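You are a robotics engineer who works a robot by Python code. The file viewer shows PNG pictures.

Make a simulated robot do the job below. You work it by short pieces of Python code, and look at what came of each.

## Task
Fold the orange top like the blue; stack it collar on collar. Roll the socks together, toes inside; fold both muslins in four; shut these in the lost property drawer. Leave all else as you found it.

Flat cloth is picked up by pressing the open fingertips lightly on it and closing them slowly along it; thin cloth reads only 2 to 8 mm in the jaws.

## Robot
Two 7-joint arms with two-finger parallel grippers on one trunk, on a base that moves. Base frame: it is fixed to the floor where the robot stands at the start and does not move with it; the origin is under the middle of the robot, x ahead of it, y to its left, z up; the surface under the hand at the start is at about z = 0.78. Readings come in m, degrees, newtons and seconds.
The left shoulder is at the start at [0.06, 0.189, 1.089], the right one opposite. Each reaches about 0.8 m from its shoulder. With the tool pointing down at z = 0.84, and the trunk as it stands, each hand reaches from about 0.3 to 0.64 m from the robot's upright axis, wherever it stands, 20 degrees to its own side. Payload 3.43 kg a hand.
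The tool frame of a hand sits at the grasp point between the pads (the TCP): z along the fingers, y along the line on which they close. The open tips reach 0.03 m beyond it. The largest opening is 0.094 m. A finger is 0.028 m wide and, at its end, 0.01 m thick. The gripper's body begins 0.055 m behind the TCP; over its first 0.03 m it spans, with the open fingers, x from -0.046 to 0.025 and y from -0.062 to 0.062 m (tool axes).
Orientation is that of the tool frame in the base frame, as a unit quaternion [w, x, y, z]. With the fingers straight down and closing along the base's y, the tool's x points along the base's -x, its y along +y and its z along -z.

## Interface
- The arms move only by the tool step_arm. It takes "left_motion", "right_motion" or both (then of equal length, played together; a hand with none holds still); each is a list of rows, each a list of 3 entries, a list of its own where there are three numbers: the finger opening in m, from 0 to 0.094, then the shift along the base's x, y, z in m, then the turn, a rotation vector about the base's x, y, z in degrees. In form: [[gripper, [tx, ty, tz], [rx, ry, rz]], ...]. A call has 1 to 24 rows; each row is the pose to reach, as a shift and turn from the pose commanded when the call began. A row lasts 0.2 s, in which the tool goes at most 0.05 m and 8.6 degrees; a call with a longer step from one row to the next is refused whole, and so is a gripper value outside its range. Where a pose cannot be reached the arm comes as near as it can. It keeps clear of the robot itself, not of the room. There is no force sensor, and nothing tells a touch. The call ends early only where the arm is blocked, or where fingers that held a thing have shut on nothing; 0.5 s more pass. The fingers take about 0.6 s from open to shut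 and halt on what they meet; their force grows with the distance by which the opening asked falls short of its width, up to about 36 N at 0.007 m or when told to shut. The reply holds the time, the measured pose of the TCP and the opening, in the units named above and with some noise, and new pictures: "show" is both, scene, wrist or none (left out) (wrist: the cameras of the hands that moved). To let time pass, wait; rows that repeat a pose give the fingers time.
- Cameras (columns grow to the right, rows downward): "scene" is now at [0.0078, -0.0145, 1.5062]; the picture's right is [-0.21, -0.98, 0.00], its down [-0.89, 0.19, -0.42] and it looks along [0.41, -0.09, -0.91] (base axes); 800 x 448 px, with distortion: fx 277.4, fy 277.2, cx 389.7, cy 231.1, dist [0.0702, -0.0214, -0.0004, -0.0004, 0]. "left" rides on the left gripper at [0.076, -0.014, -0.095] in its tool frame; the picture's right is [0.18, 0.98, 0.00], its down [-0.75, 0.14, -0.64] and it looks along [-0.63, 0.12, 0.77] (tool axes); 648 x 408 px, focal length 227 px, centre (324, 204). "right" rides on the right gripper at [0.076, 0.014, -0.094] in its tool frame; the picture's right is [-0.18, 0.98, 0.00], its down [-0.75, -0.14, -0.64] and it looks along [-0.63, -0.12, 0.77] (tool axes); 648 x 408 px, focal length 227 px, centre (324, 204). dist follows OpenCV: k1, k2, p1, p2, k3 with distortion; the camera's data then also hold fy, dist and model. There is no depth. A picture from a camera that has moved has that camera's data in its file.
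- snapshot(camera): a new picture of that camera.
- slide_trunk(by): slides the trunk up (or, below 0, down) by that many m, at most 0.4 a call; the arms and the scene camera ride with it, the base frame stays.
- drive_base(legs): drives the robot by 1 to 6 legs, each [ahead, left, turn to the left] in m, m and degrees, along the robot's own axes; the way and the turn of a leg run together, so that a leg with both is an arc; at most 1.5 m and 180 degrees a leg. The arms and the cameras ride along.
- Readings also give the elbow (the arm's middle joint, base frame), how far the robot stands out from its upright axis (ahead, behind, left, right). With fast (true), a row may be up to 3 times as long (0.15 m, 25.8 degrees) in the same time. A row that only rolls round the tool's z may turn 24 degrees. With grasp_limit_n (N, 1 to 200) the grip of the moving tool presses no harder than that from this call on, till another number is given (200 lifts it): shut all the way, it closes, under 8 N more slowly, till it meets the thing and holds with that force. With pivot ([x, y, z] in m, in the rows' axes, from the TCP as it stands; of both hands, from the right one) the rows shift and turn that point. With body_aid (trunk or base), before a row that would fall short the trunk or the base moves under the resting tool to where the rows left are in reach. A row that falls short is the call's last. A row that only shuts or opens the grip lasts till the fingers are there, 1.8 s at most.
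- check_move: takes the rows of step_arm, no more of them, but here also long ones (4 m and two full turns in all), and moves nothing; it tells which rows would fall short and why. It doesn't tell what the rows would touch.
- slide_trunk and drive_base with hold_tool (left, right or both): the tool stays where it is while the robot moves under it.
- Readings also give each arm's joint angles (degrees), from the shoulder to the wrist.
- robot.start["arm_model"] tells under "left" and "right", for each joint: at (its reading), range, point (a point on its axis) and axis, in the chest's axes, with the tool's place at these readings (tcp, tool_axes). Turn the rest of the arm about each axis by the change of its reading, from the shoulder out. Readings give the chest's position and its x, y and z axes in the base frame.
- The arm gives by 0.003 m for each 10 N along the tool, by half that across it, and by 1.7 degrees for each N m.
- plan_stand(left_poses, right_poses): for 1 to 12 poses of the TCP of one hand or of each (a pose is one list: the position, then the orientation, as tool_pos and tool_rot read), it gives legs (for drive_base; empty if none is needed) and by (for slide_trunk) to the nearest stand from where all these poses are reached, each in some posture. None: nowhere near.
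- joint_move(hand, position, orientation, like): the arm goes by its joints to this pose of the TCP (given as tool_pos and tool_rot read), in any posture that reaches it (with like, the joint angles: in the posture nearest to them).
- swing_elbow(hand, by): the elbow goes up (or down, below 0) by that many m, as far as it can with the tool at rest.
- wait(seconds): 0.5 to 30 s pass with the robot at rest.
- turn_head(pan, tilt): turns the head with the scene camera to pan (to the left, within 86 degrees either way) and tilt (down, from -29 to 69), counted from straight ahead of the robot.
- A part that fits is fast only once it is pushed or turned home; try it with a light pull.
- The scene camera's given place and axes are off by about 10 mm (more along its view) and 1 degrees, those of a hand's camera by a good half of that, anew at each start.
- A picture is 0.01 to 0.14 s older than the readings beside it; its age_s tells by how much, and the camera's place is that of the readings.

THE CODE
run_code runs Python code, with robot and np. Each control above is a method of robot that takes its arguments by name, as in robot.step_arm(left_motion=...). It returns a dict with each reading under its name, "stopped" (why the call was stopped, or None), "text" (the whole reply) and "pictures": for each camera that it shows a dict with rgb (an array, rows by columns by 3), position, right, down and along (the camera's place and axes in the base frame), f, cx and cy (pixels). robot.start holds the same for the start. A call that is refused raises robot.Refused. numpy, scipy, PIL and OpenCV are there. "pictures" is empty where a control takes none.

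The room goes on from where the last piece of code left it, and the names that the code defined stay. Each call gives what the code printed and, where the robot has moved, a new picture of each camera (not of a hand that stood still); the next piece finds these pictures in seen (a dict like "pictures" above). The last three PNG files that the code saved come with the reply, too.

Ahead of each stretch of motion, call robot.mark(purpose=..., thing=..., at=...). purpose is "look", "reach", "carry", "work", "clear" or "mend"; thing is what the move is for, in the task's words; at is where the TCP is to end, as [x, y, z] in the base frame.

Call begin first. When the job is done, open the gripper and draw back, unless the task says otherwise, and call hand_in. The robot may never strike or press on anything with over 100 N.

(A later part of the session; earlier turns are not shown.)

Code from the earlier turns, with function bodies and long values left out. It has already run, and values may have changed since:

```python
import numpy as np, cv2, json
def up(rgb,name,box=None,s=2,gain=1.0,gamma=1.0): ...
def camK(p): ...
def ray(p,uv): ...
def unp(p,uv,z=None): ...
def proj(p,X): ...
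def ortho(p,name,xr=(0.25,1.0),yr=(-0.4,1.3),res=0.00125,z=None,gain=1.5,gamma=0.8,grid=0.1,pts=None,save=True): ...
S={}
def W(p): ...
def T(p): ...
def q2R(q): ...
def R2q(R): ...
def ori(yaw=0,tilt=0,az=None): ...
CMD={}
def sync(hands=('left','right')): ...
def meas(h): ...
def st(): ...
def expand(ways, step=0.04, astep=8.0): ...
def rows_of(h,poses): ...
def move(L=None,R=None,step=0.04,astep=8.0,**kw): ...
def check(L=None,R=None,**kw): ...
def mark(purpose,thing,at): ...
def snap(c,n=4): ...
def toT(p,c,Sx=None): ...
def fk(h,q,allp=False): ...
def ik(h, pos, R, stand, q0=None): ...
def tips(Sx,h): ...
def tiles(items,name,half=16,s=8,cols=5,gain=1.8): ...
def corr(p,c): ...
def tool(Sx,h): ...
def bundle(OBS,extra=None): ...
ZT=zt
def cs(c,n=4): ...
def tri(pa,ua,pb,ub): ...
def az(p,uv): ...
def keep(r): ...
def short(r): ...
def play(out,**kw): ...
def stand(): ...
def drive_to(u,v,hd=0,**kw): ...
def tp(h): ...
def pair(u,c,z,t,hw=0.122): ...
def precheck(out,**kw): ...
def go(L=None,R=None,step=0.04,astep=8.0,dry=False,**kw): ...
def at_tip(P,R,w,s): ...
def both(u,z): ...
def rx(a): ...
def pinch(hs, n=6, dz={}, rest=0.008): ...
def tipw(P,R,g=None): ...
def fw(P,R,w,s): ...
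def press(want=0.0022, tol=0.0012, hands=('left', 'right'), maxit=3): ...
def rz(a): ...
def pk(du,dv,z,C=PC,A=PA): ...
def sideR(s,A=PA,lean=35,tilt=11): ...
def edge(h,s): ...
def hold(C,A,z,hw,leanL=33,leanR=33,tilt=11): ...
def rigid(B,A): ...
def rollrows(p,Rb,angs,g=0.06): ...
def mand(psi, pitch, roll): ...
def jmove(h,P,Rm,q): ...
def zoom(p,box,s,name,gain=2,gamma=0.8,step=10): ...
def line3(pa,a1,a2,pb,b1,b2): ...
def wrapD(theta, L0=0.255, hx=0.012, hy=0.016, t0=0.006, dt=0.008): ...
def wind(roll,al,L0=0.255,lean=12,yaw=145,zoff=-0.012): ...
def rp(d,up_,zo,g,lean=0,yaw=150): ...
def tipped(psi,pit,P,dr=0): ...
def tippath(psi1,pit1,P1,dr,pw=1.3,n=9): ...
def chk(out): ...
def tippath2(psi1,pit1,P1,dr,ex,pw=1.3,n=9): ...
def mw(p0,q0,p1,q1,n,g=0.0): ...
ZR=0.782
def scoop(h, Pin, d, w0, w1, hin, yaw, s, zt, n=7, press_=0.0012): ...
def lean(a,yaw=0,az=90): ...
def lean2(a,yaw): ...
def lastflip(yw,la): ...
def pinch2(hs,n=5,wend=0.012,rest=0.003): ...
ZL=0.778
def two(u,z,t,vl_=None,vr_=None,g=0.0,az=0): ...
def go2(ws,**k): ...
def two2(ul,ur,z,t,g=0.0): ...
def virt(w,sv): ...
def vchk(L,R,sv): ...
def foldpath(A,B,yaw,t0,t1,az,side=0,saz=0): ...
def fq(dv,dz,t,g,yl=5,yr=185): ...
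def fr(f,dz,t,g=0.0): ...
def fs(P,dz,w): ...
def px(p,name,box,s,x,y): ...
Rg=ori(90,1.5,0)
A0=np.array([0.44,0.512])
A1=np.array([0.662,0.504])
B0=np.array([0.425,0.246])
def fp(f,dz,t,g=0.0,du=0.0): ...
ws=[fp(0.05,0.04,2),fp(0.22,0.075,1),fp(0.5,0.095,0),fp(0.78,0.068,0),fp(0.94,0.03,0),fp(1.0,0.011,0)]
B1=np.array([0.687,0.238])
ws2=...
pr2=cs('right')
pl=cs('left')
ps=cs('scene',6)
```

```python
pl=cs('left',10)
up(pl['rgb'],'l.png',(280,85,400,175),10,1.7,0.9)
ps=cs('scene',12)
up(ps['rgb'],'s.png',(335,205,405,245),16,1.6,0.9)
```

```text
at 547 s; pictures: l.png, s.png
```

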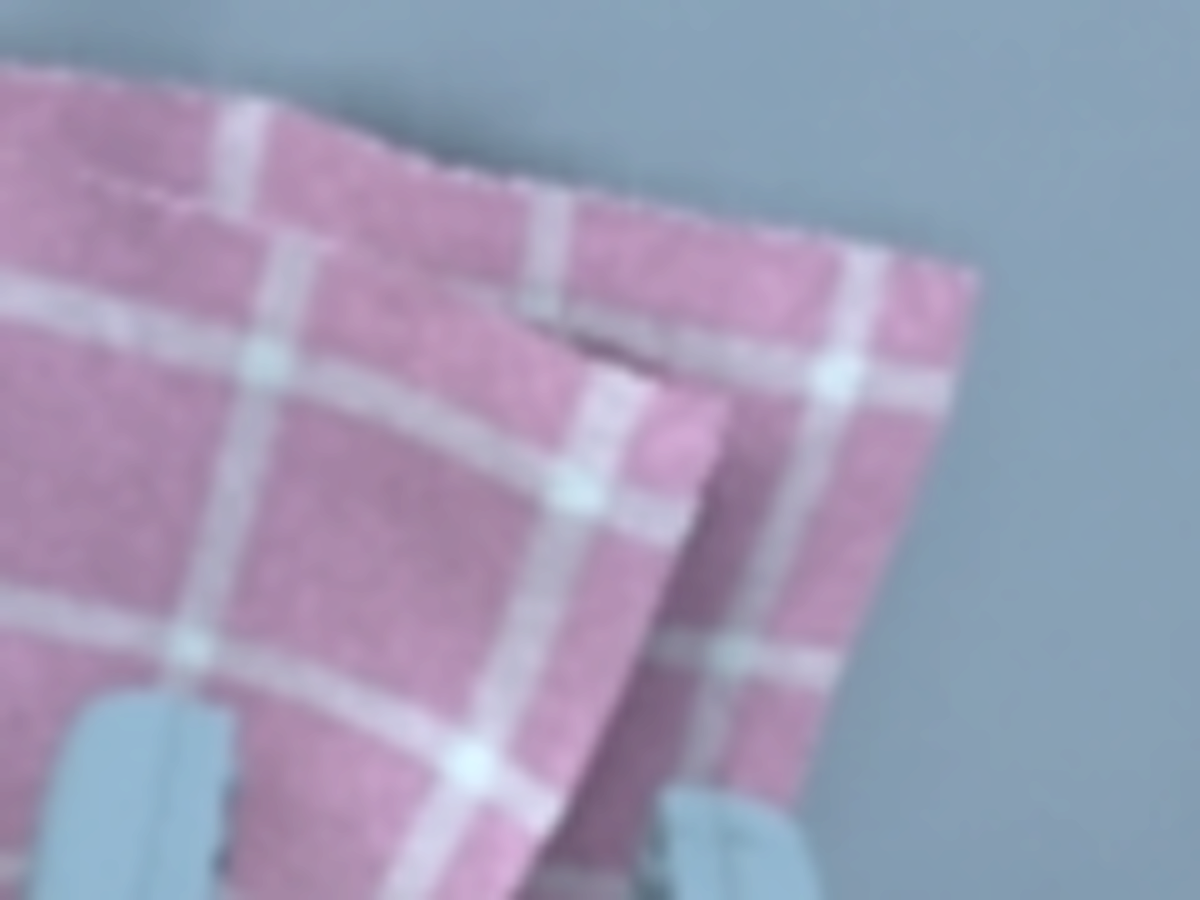

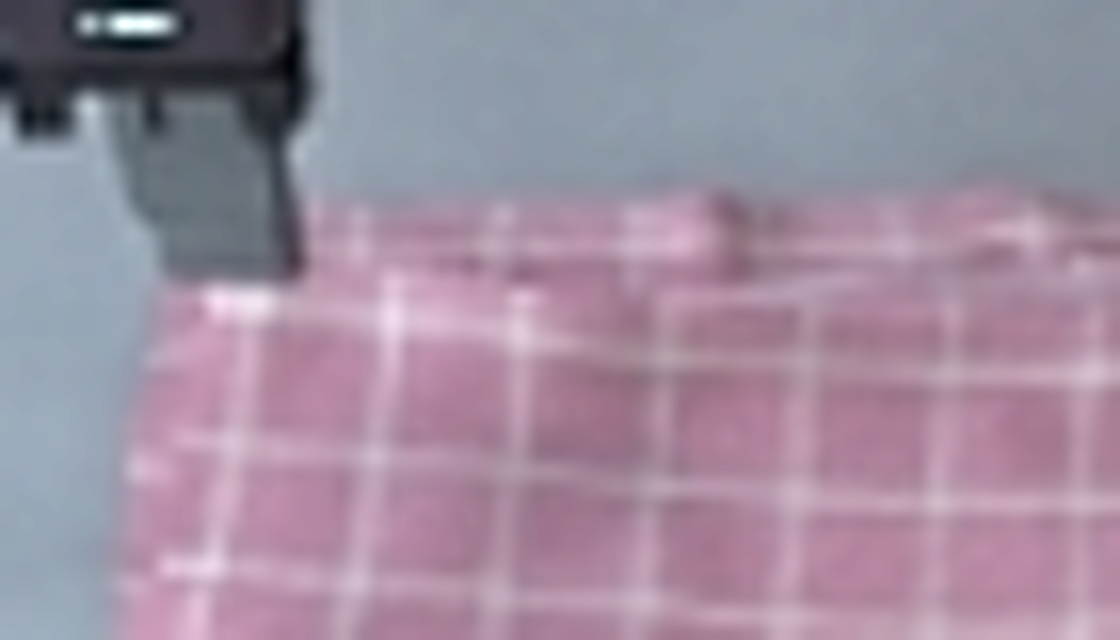

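```python
mark('mend','pink muslin',(0.64,0.507,0.809))
Rg=ori(-90,0)
go(L=[tipw((0.641,0.507,ZL+0.02),Rg,0.028),tipw((0.640,0.507,ZL-0.0005),Rg,0.028)],step=0.03)
press(0.002,0.0012,hands=('left',))
pinch2({'left':0},6)
print(S['left_width'])
go(L=[tipw((0.638,0.507,ZL+0.018),ori(-90,8,0),0.0),tipw((0.630,0.507,ZL+0.04),ori(-90,24,0),0.0)],step=0.015)
st()
pl=cs('left',6)
up(pl['rgb'],'l.png',(180,50,460,230),4,1.6,0.9)
ps=cs('scene',8)
up(ps['rgb'],'s.png',(335,200,455,270),9,1.6,0.9)
```

```text
press {'left': (np.float64(0.8088), np.float64(1.3))}
0.0019
left T [0.6162 0.5083 0.8452] err [-1.6  1.3 -0.2] z [ 0.41  0.   -0.91] y [0.91 0.   0.41] w 0.0019 [-10.9, 15.9, 66.1, 70.6, -52.2, 5.7, -28.0]
right T [0.6856 0.2386 0.8882] err [0.6 0.6 1.3] z [ 0.08  0.01 -1.  ] y [-1.    0.   -0.08] w 0.0259 [-4.5, 51.3, 9.6, 74.9, 0.2, 39.5, -85.6]
baseT [0.115 0.392] 0.2 chest z 1.1178 head [0.0, 55.0] t 556.9
at 557 s; pictures: scene, left, l.png, s.png
```

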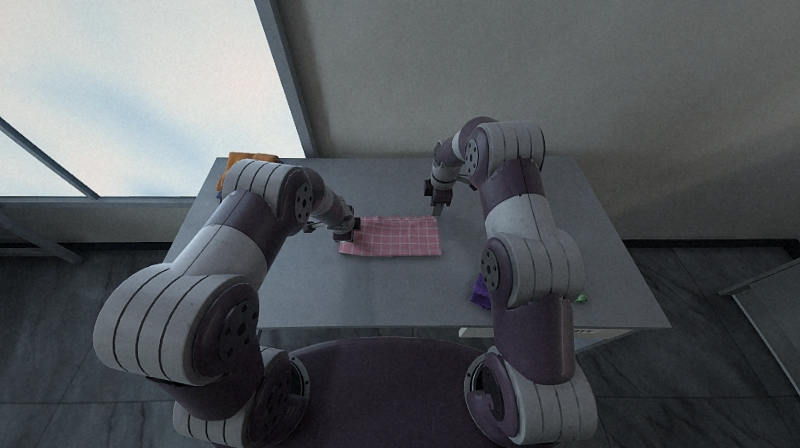

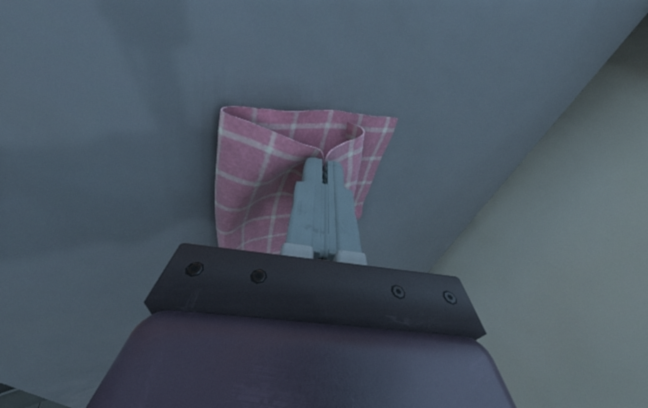

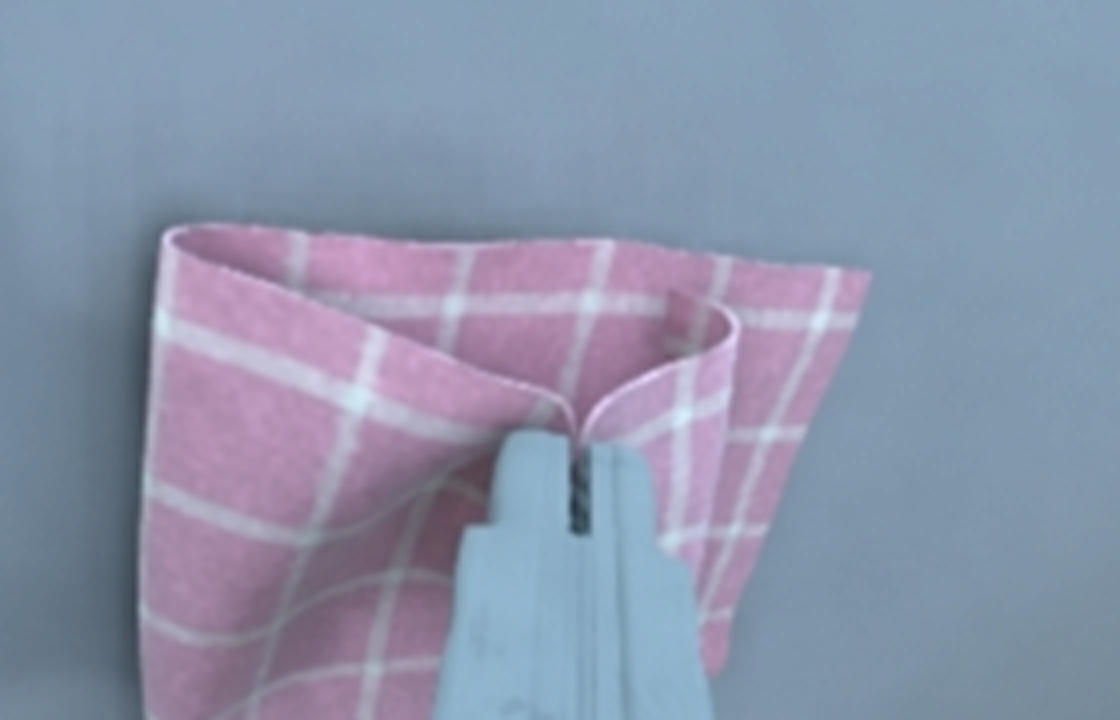

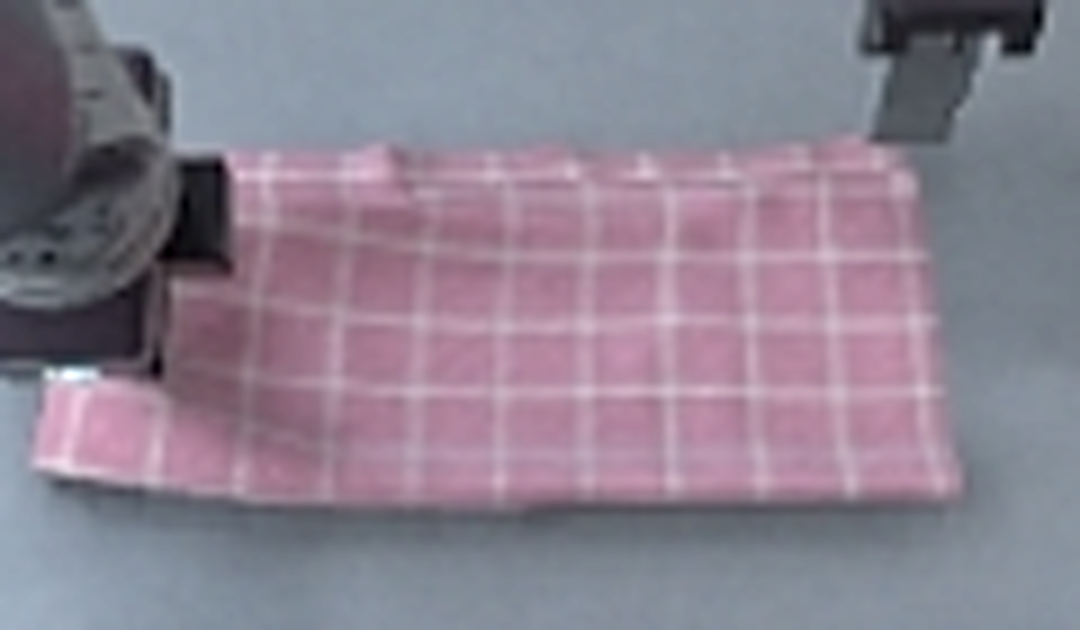

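```python
go(L=[tipw((0.645,0.508,ZL+0.036),ori(-90,34,0),0.0),tipw((0.640,0.508,ZL+0.022),ori(-90,34,0),0.0),tipw((0.624,0.509,ZL+0.012),ori(-90,26,0),0.0)],step=0.012)
st()
pl=cs('left',6)
up(pl['rgb'],'l.png',(180,50,460,230),4,1.6,0.9)
```

```text
left T [0.6082 0.5094 0.817 ] err [-2.6  0.4  0. ] z [ 0.44  0.   -0.9 ] y [ 0.9  -0.    0.44] w 0.0019 [-11.2, 16.3, 74.7, 64.7, -107.2, 5.3, 27.3]
right T [0.6856 0.2386 0.8882] err [0.6 0.6 1.3] z [ 0.08  0.01 -1.  ] y [-1.    0.   -0.08] w 0.0259 [-4.5, 49.8, 13.2, 72.6, 0.2, 39.7, -85.6]
baseT [0.115 0.392] 0.2 chest z 1.1192 head [0.0, 55.0] t 558.7
at 559 s; pictures: scene, left, l.png
```

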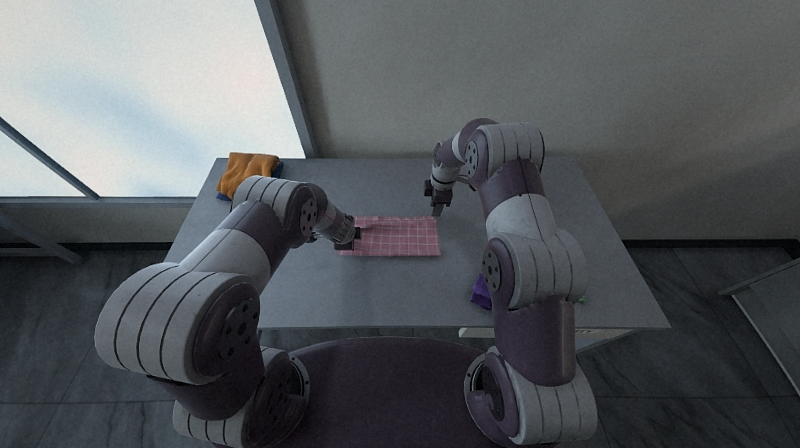

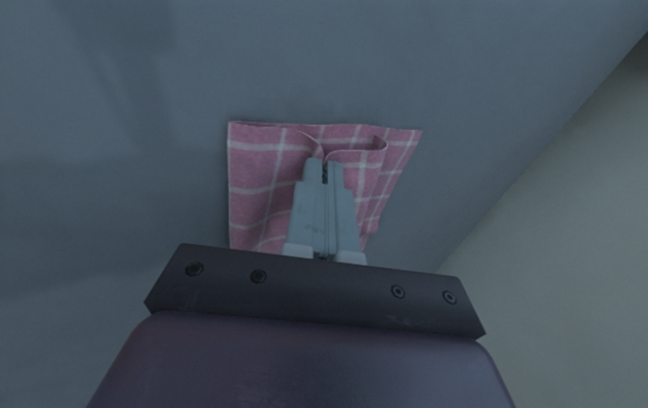

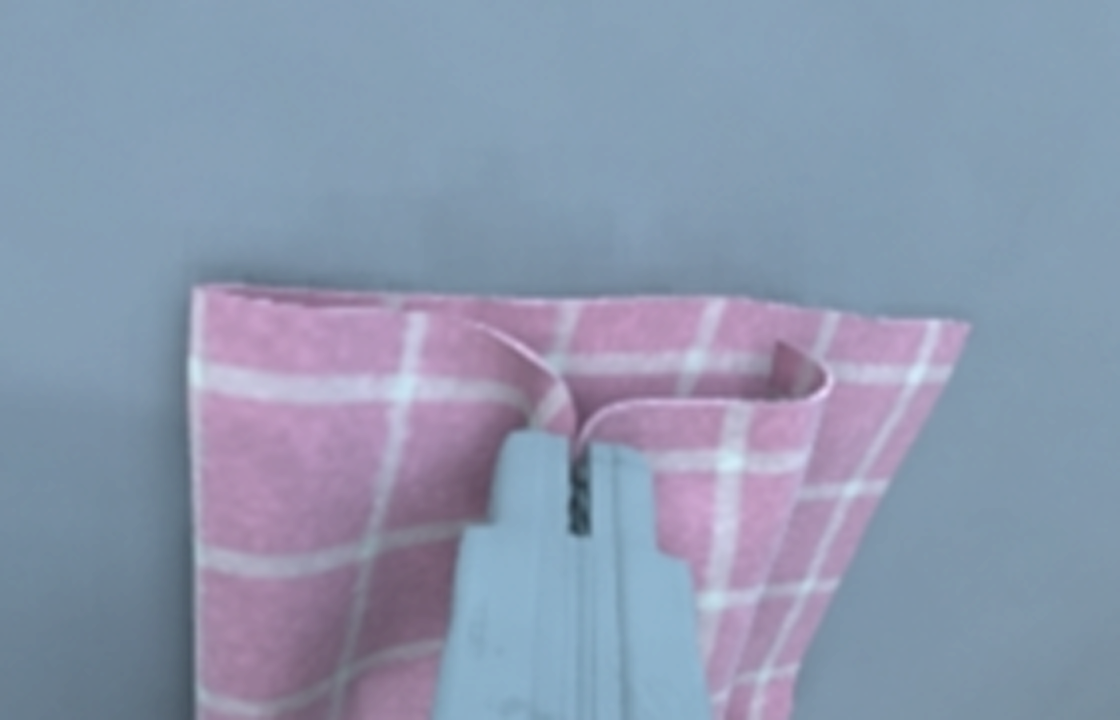

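```python
def onv(p,uv,v):
    o,d=ray(p,np.array(uv,float)); d=d[0]; return o+d*(v-o[1])/d[1]
def onz(p,uv,z):
    o,d=ray(p,np.array(uv,float)); d=d[0]; return o+d*(z-o[2])/d[2]
f=lambda x,y:(180+x/4,50+y/4)
ft=onz(pl,f(780,342),ZL+0.002); print('foot',ft)
for v in (ft[1],0.524,0.527):
    print(v,'apex',onv(pl,f(830,385),v),'mid',onv(pl,f(735,400),v),'root',onv(pl,f(610,405),v))
print('bottom corner',onz(pl,f(970,325),ZL+0.001))
```

```text
foot [0.66256016 0.53288423 0.78      ]
0.5328842261522324 apex [0.66172529 0.53288423 0.79586275] mid [0.64005985 0.53288423 0.79881992] root [0.61811856 0.53288423 0.79812568]
0.524 apex [0.67814284 0.524      0.78051572] mid [0.65325761 0.524      0.78391236] root [0.62805552 0.524      0.78311495]
0.527 apex [0.67259901 0.527      0.78569806] mid [0.64880103 0.527      0.7889463 ] root [0.62470004 0.527      0.78818373]
bottom corner [0.71116954 0.53498834 0.779     ]
at 559 s; pictures: none, as the robot has not moved
```

```python
go(L=[tipw((0.622,0.509,ZL+0.013),ori(-90,22,0),0.018),tipw((0.624,0.509,ZL+0.035),ori(-90,12,0),0.018),tipw((0.645,0.508,ZL+0.05),ori(-90,0,0),0.012)],step=0.015)
st()
pl2=cs('left',6)
up(pl2['rgb'],'l.png',(200,50,440,200),5,1.6,0.9)
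ortho(pl2,'lo.png',xr=(0.54,0.74),yr=(0.38,0.56),res=0.0003,z=ZL+0.001,grid=0.02,gain=1.4)
```

```text
left T [0.6438 0.5095 0.8581] err [-1.2  1.5  0.1] z [ 0.  0. -1.] y [1. 0. 0.] w 0.0108 [-8.2, 50.4, 13.3, 79.7, -0.3, 36.4, -81.5]
right T [0.6855 0.2386 0.8882] err [0.5 0.6 1.3] z [ 0.08  0.01 -1.  ] y [-1.    0.   -0.08] w 0.0259 [-4.5, 50.6, 11.7, 73.6, 0.2, 39.4, -85.6]
baseT [0.115 0.392] 0.2 chest z 1.1204 head [0.0, 55.0] t 562.1
at 562 s; pictures: scene, left, l.png, lo.png
```

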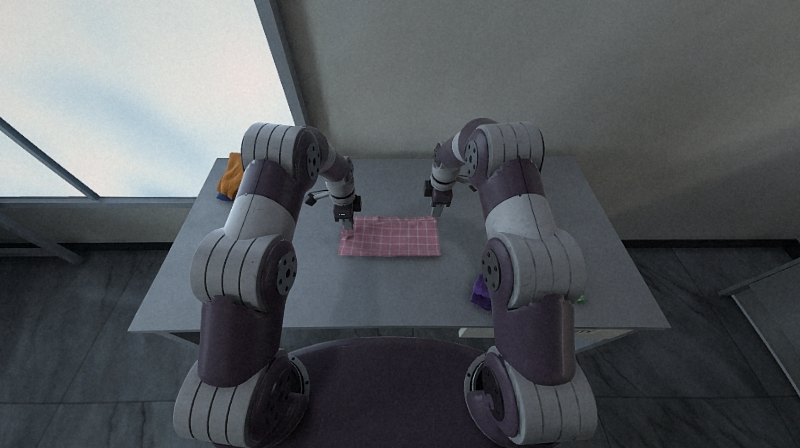

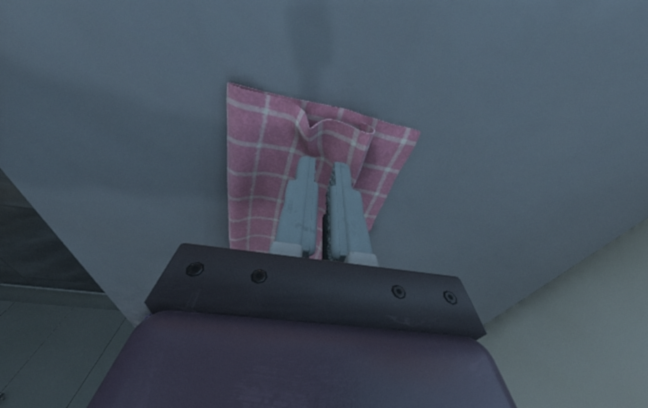

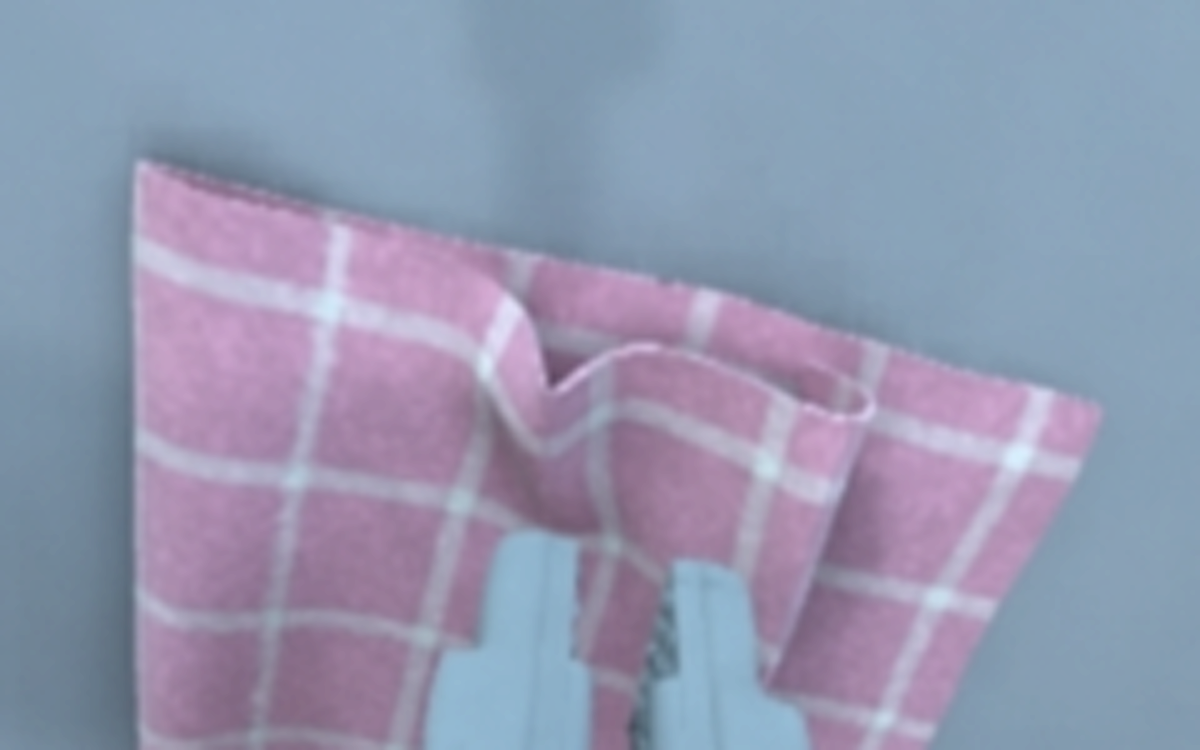

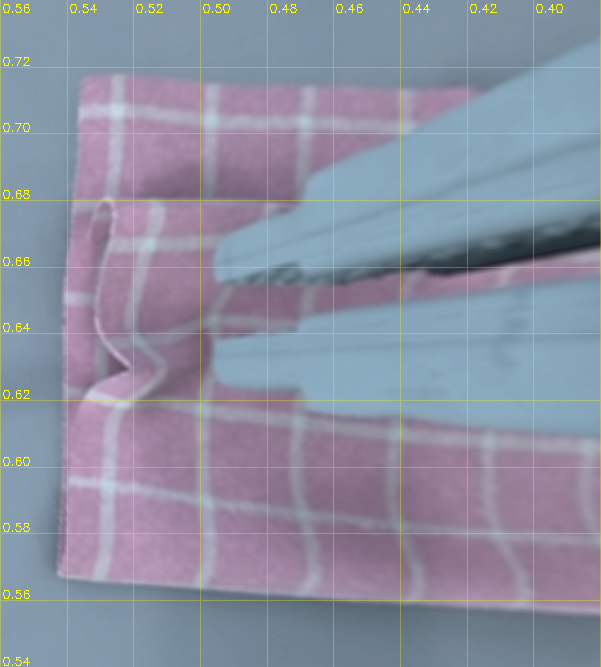

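```python
ps=cs('scene',14)
ortho(ps,'so.png',xr=(0.53,0.76),yr=(0.2,0.58),res=0.00035,z=ZT+0.002,grid=0.05,gain=1.5)
up(pl2['rgb'],'l.png',(310,130,430,260),8,1.8,0.9)
```

```text
at 562 s; pictures: so.png, l.png
```

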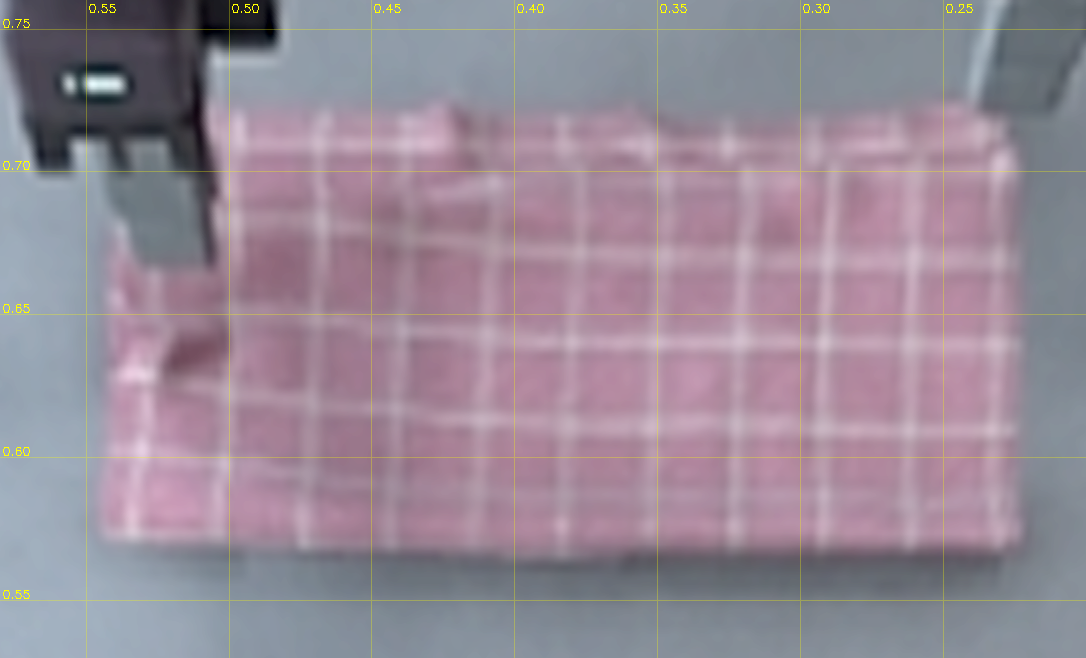

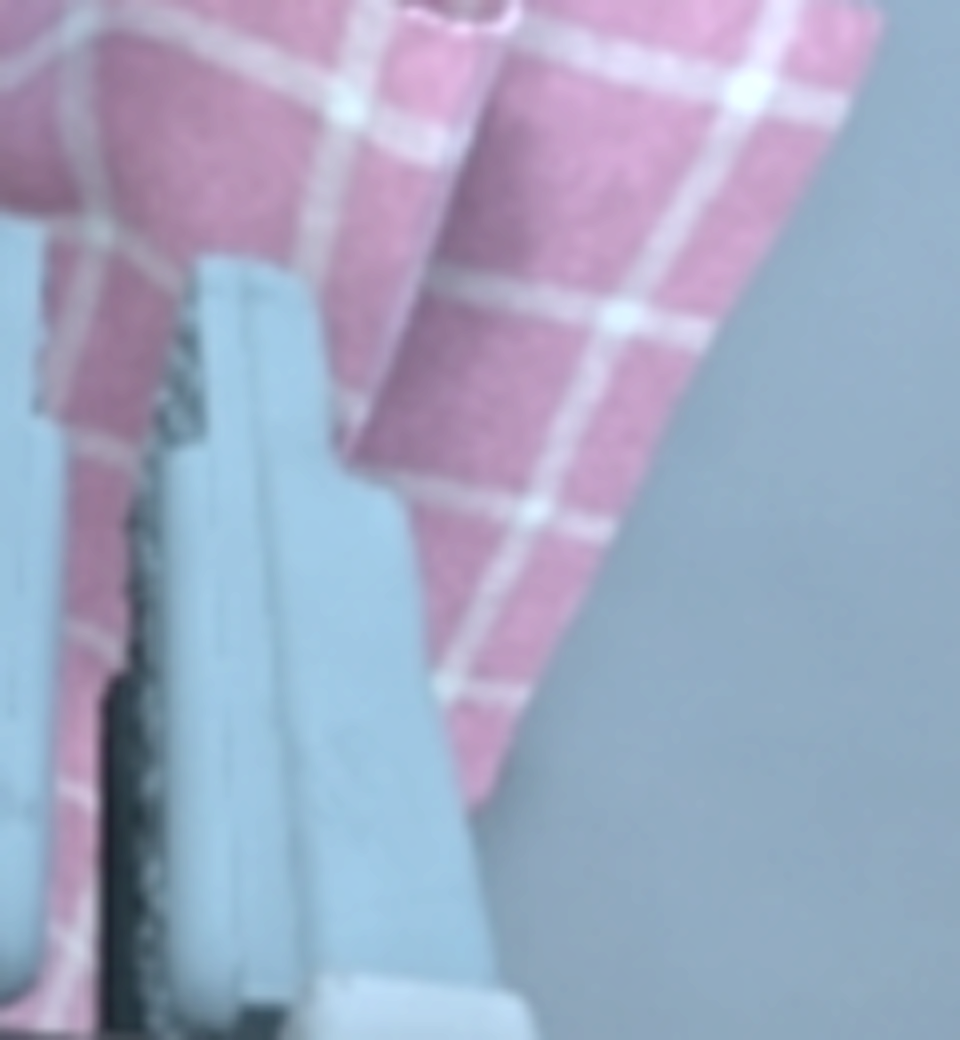

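```python
mark('mend','pink muslin',(0.677,0.535,0.812))
Rs=ori(-90,15,90); Rp=ori(90,4,90)
def sk(u,v,dz): return tipw((u,v,ZL+dz+0.0034),Rs,0.0)
L=[tipw((0.675,0.42,ZL+0.045),ori(-90,10,90),0.0),sk(0.684,0.395,0.012),sk(0.684,0.398,0.003)]
R=[tipw((0.68,0.245,ZR+0.035),Rp,0.0),tipw((0.68,0.245,ZR+0.008),Rp,0.0),tipw((0.68,0.245,ZR+0.0005),Rp,0.0)]
go(L=L,R=R,step=0.03)
print(meas('right')-CMD['right'][0], meas('left')-CMD['left'][0])
go(L=[sk(0.682,0.45,0.003),sk(0.679,0.49,0.003)],step=0.01)
st()
pl2=cs('left',6)
up(pl2['rgb'],'l.png',(200,50,440,200),5,1.6,0.9)
```

```text
CHECK(7 rows): left hand would fall short: row 5, 6, 7 (row 5: joint 6 at its end (1 is at the shoulder); short by 0.007 m and 1.0 degrees; no clear posture reaches the last pose from here; it does with the base 0.1 m ahead and 0.0 to the left; it does with the tool turned by [-1.0, -14.0, -4.0] degrees about the base axes; with body_aid the robot looks for a place from which the rows are in reach)
Traceback (most recent call last):
  File "code194", line 6, in <module>
    go(L=L,R=R,step=0.03)
    ~~^^^^^^^^^^^^^^^^^^^
  File "code23", line 16, in go
    if not ok: raise RuntimeError('not run')
               ^^^^^^^^^^^^^^^^^^^^^^^^^^^^^
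RuntimeError: not run
at 562 s; pictures: scene
```

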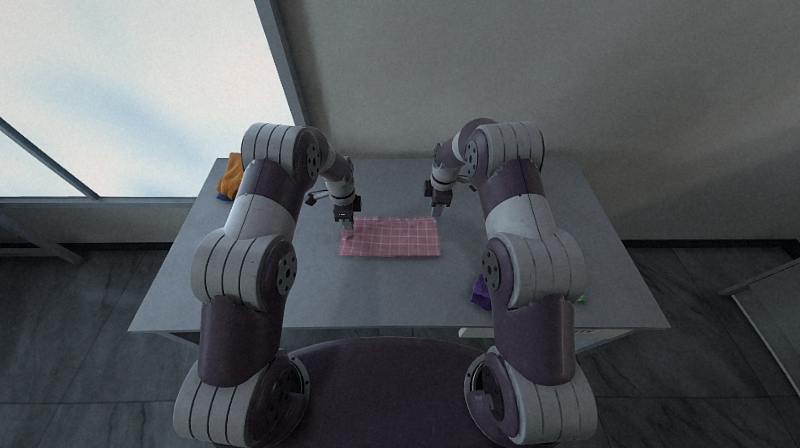

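```python
drive_to(0.205,0.308)
st()
L=[tipw((0.69,0.41,ZL+0.04),ori(-90,10,90),0.0),sk(0.684,0.395,0.012),sk(0.684,0.398,0.003)]
R=[tipw((0.70,0.23,ZR+0.04),Rp,0.0),tipw((0.68,0.245,ZR+0.008),Rp,0.0),tipw((0.68,0.245,ZR+0.0005),Rp,0.0)]
ps=cs('scene',10)
ortho(ps,'so.png',xr=(0.53,0.76),yr=(0.2,0.58),res=0.00035,z=ZT+0.002,grid=0.05,gain=1.5)
print(go(L=L,R=R,step=0.03,dry=True))
pl2=cs('left',6)
ortho(pl2,'lo.png',xr=(0.54,0.76),yr=(0.34,0.58),res=0.0003,z=ZL+0.001,grid=0.02,gain=1.4)
```

```text
left T [0.7312 0.4236 0.8586] err [0. 0. 0.] z [ 0.  0. -1.] y [ 1. -0.  0.] w 0.0108 [-8.3, 50.2, 13.4, 79.9, -0.3, 36.3, -81.4]
right T [0.7724 0.1529 0.8886] err [0. 0. 0.] z [ 0.08  0.01 -1.  ] y [-1.    0.01 -0.08] w 0.0259 [-4.5, 50.5, 11.7, 73.7, 0.2, 39.3, -85.6]
baseT [0.2   0.303] -0.5 chest z 1.1205 head [0.0, 55.0] t 564.0
ok
True
at 564 s; pictures: scene, right, left, so.png, lo.png
```

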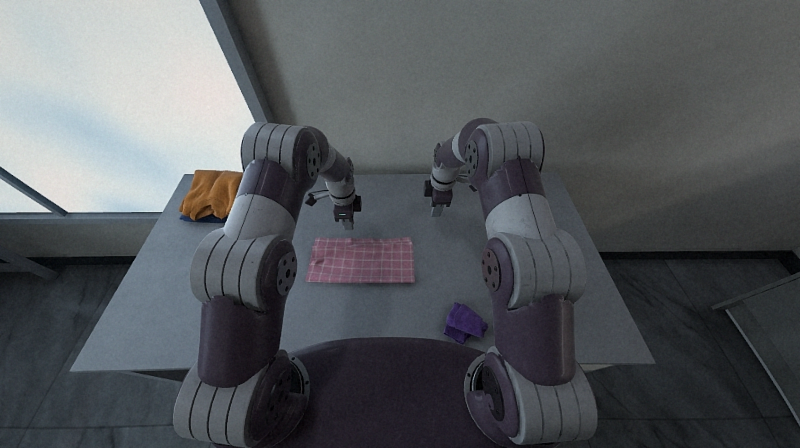

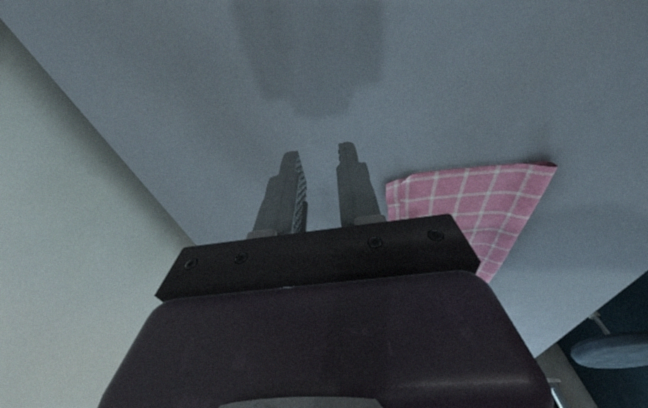

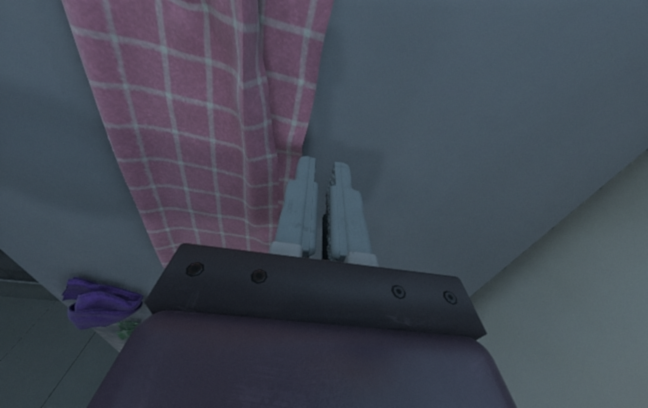

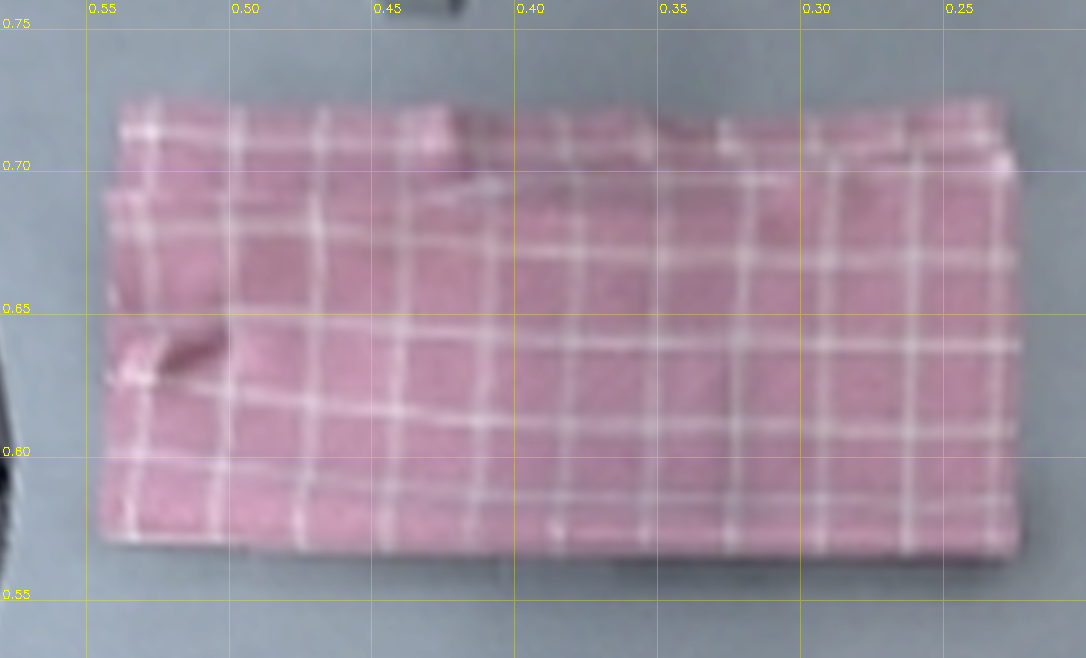

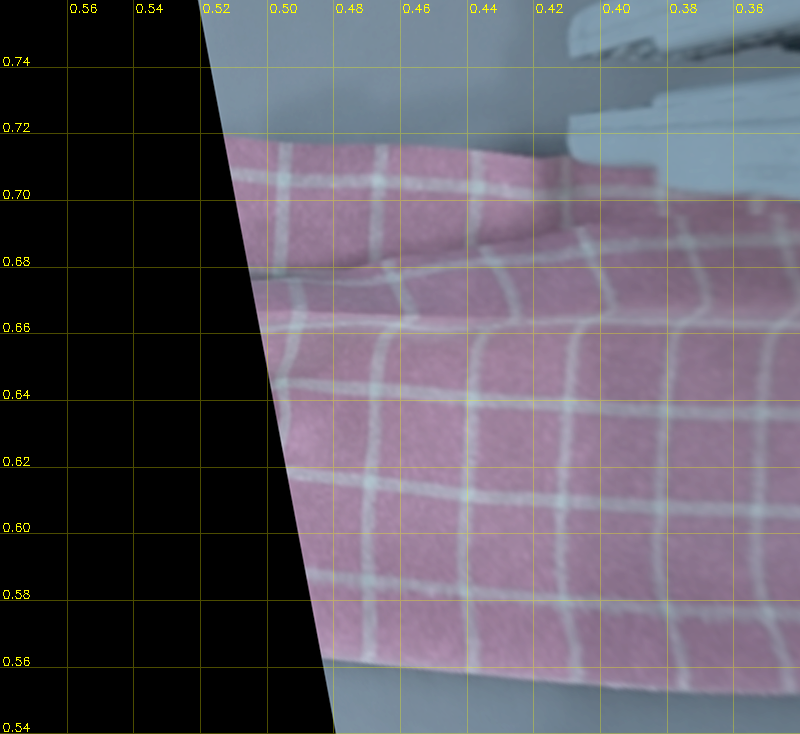

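```python
L=[tipw((0.69,0.40,ZL+0.04),ori(-90,10,90),0.0),sk(0.677,0.385,0.014),sk(0.676,0.39,0.003)]
go(L=L,R=R,step=0.03)
print(meas('right')-CMD['right'][0], meas('left')-CMD['left'][0])
go(L=[sk(0.675,0.44,0.003),sk(0.673,0.485,0.003)],step=0.01)
st()
pl2=cs('left',6)
up(pl2['rgb'],'l.png',(200,30,440,200),5,1.6,0.9)
```

```text
[ 0.00029628 -0.00014854  0.00237308] [ 2.57364364e-04 -3.87291009e-05 -2.77774789e-04]
left T [0.6727 0.4769 0.8136] err [-0.3 -0.3  0.2] z [-0.    0.26 -0.97] y [ 1.  0. -0.] w 0.0 [-9.3, 47.3, 22.7, 87.9, -32.2, 28.5, -51.1]
right T [0.6804 0.243  0.8148] err [0.4 0.1 2.4] z [ 0.    0.07 -1.  ] y [-1.  0.  0.] w 0.0 [-15.6, 48.8, 21.0, 84.0, 8.7, 25.4, -82.4]
baseT [0.2   0.304] -0.5 chest z 1.1205 head [0.0, 55.0] t 568.7
at 569 s; pictures: scene, right, left, l.png
```

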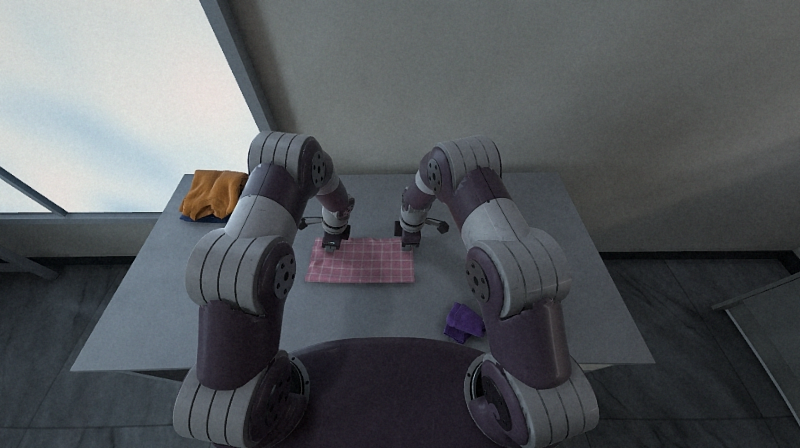

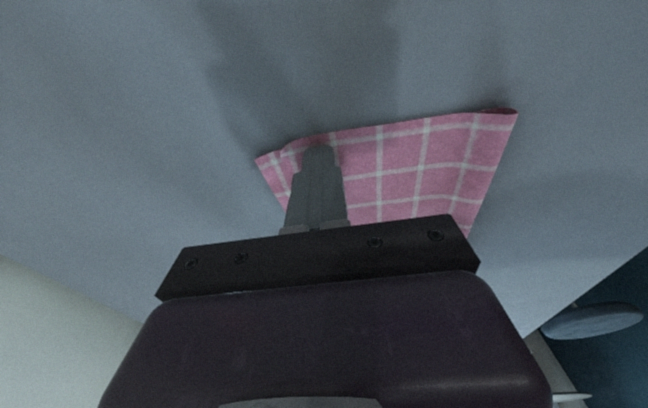

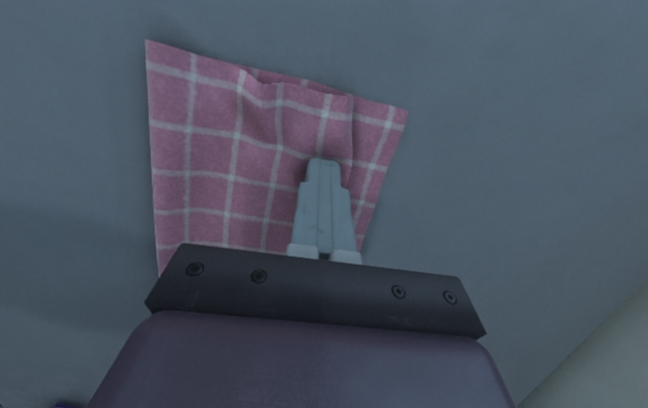

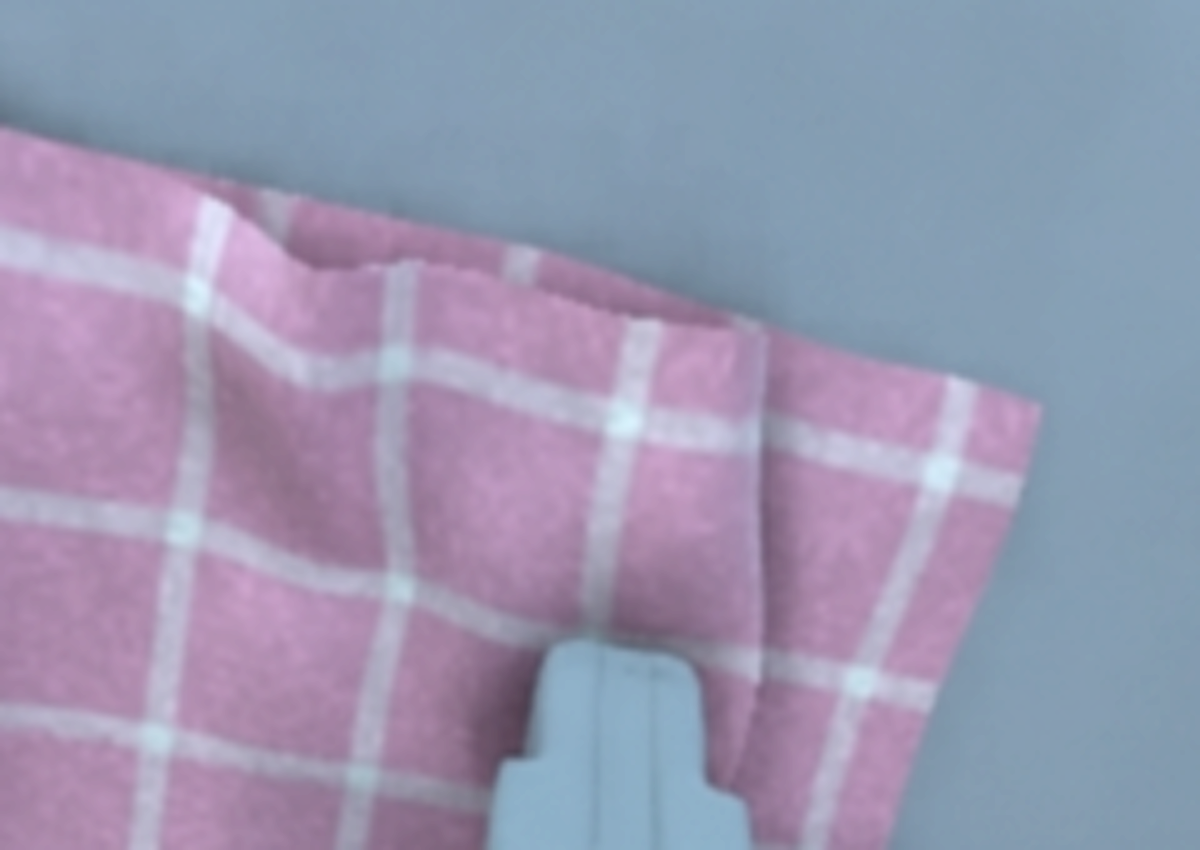

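```python
Rv=ori(-90,0)
go(L=[tipw((0.682,0.505,ZL+0.016),ori(-90,6,90),0.0),tipw((0.688,0.517,ZL+0.014),Rv,0.0),tipw((0.687,0.517,ZL+0.003),Rv,0.0)],step=0.015)
print(meas('left')-CMD['left'][0])
go(L=[tipw((0.675,0.517,ZL+0.002),Rv,0.0),tipw((0.638,0.517,ZL+0.002),Rv,0.0)],step=0.008)
st()
pl2=cs('left',6)
up(pl2['rgb'],'l.png',(220,60,460,230),5,1.6,0.9)
```

```text
[ 0.00011216  0.0004409  -0.0002    ]
left T [0.6379 0.5165 0.8101] err [-0.1 -0.5  0.1] z [-0.  0. -1.] y [ 1.  0. -0.] w 0.0 [3.8, 43.6, 22.6, 98.7, -1.0, 15.3, -92.4]
right T [0.6805 0.2433 0.8146] err [0.5 0.4 2.2] z [ 0.    0.07 -1.  ] y [-1.  0.  0.] w 0.0 [-15.6, 48.8, 21.0, 84.0, 8.8, 25.4, -82.5]
baseT [0.2   0.304] -0.5 chest z 1.1205 head [0.0, 55.0] t 572.2
at 572 s; pictures: scene, left, l.png
```

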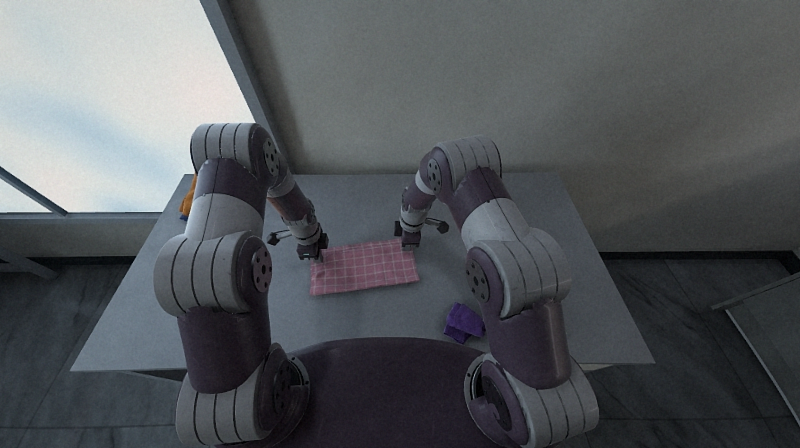

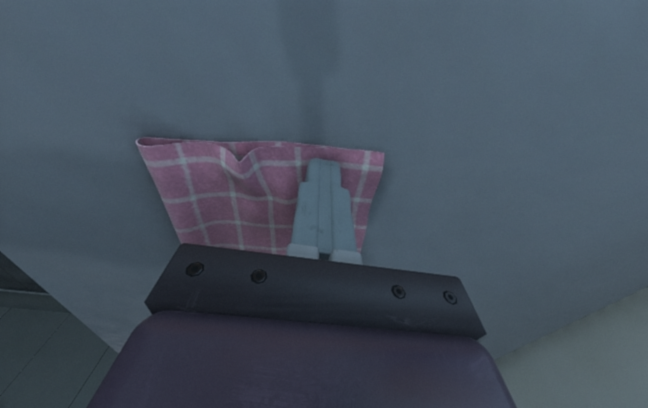

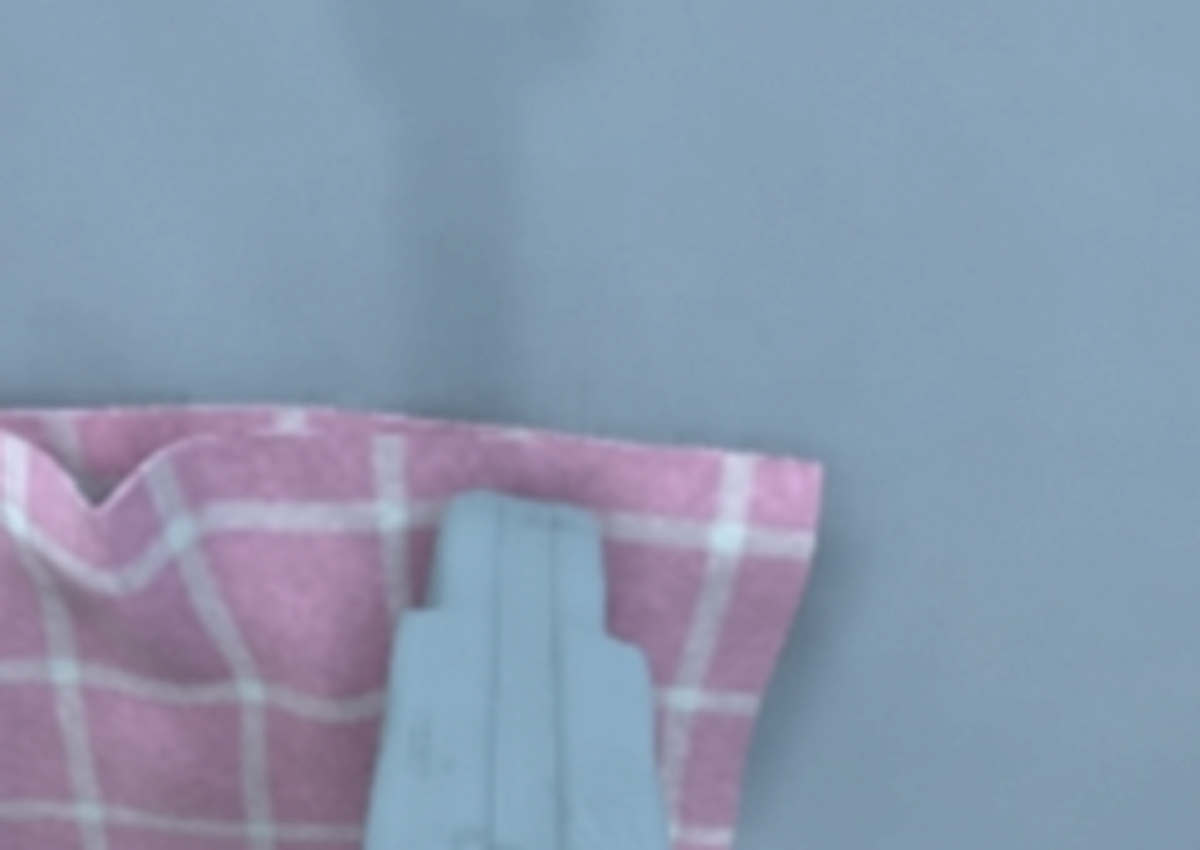

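```python
Rv=ori(-82,0)
go(L=[tipw((0.638,0.517,ZL+0.012),ori(-88,0),0.0),tipw((0.625,0.510,ZL+0.04),Rv,0.028)],step=0.02)
st()
pl2=cs('left',6)
up(pl2['rgb'],'l.png',(200,50,440,200),5,1.6,0.9)
ortho(pl2,'lo.png',xr=(0.49,0.70),yr=(0.38,0.56),res=0.0003,z=ZL+0.002,grid=0.02,gain=1.4)
for t in (40,48,55):
    ws=[tipw((0.63,0.515,ZL+0.001),Rv,0.0),tipw((0.63,0.515,ZL+0.035),ori(-82,t/2,8),0.0),tipw((0.635,0.515,ZL+0.03),ori(-82,t,8),0.0),tipw((0.63,0.515,ZL+0.012),ori(-82,t-8,8),0.0),tipw((0.62,0.515,ZL+0.002),Rv,0.0)]
    print(t,chk(expand({'left':ws},0.02)))
```

```text
left T [0.6255 0.51   0.848 ] err [ 0.5 -0.  -0. ] z [-0.  0. -1.] y [0.99 0.14 0.  ] w 0.0278 [2.8, 36.0, 22.5, 104.4, -0.8, 17.0, -83.8]
right T [0.6805 0.2433 0.8146] err [0.5 0.4 2.2] z [ 0.    0.07 -1.  ] y [-1.  0.  0.] w 0.0 [-15.6, 48.8, 21.0, 83.9, 8.8, 25.4, -82.5]
baseT [0.2   0.304] -0.5 chest z 1.1205 head [0.0, 55.0] t 573.2
40 (False, 'left hand would fall short: row 6, 8, 13 (row 6: joint 3 at its end (1 is at the shoulder); short by 0.002 m and 3.0 degrees; another posture of the arm reaches the last pose; with body_aid the robot looks for a place from which the rows are in reach)')
48 (True, 'every row is in reach')
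55 (True, 'every row is in reach')
at 573 s; pictures: scene, left, l.png, lo.png
```

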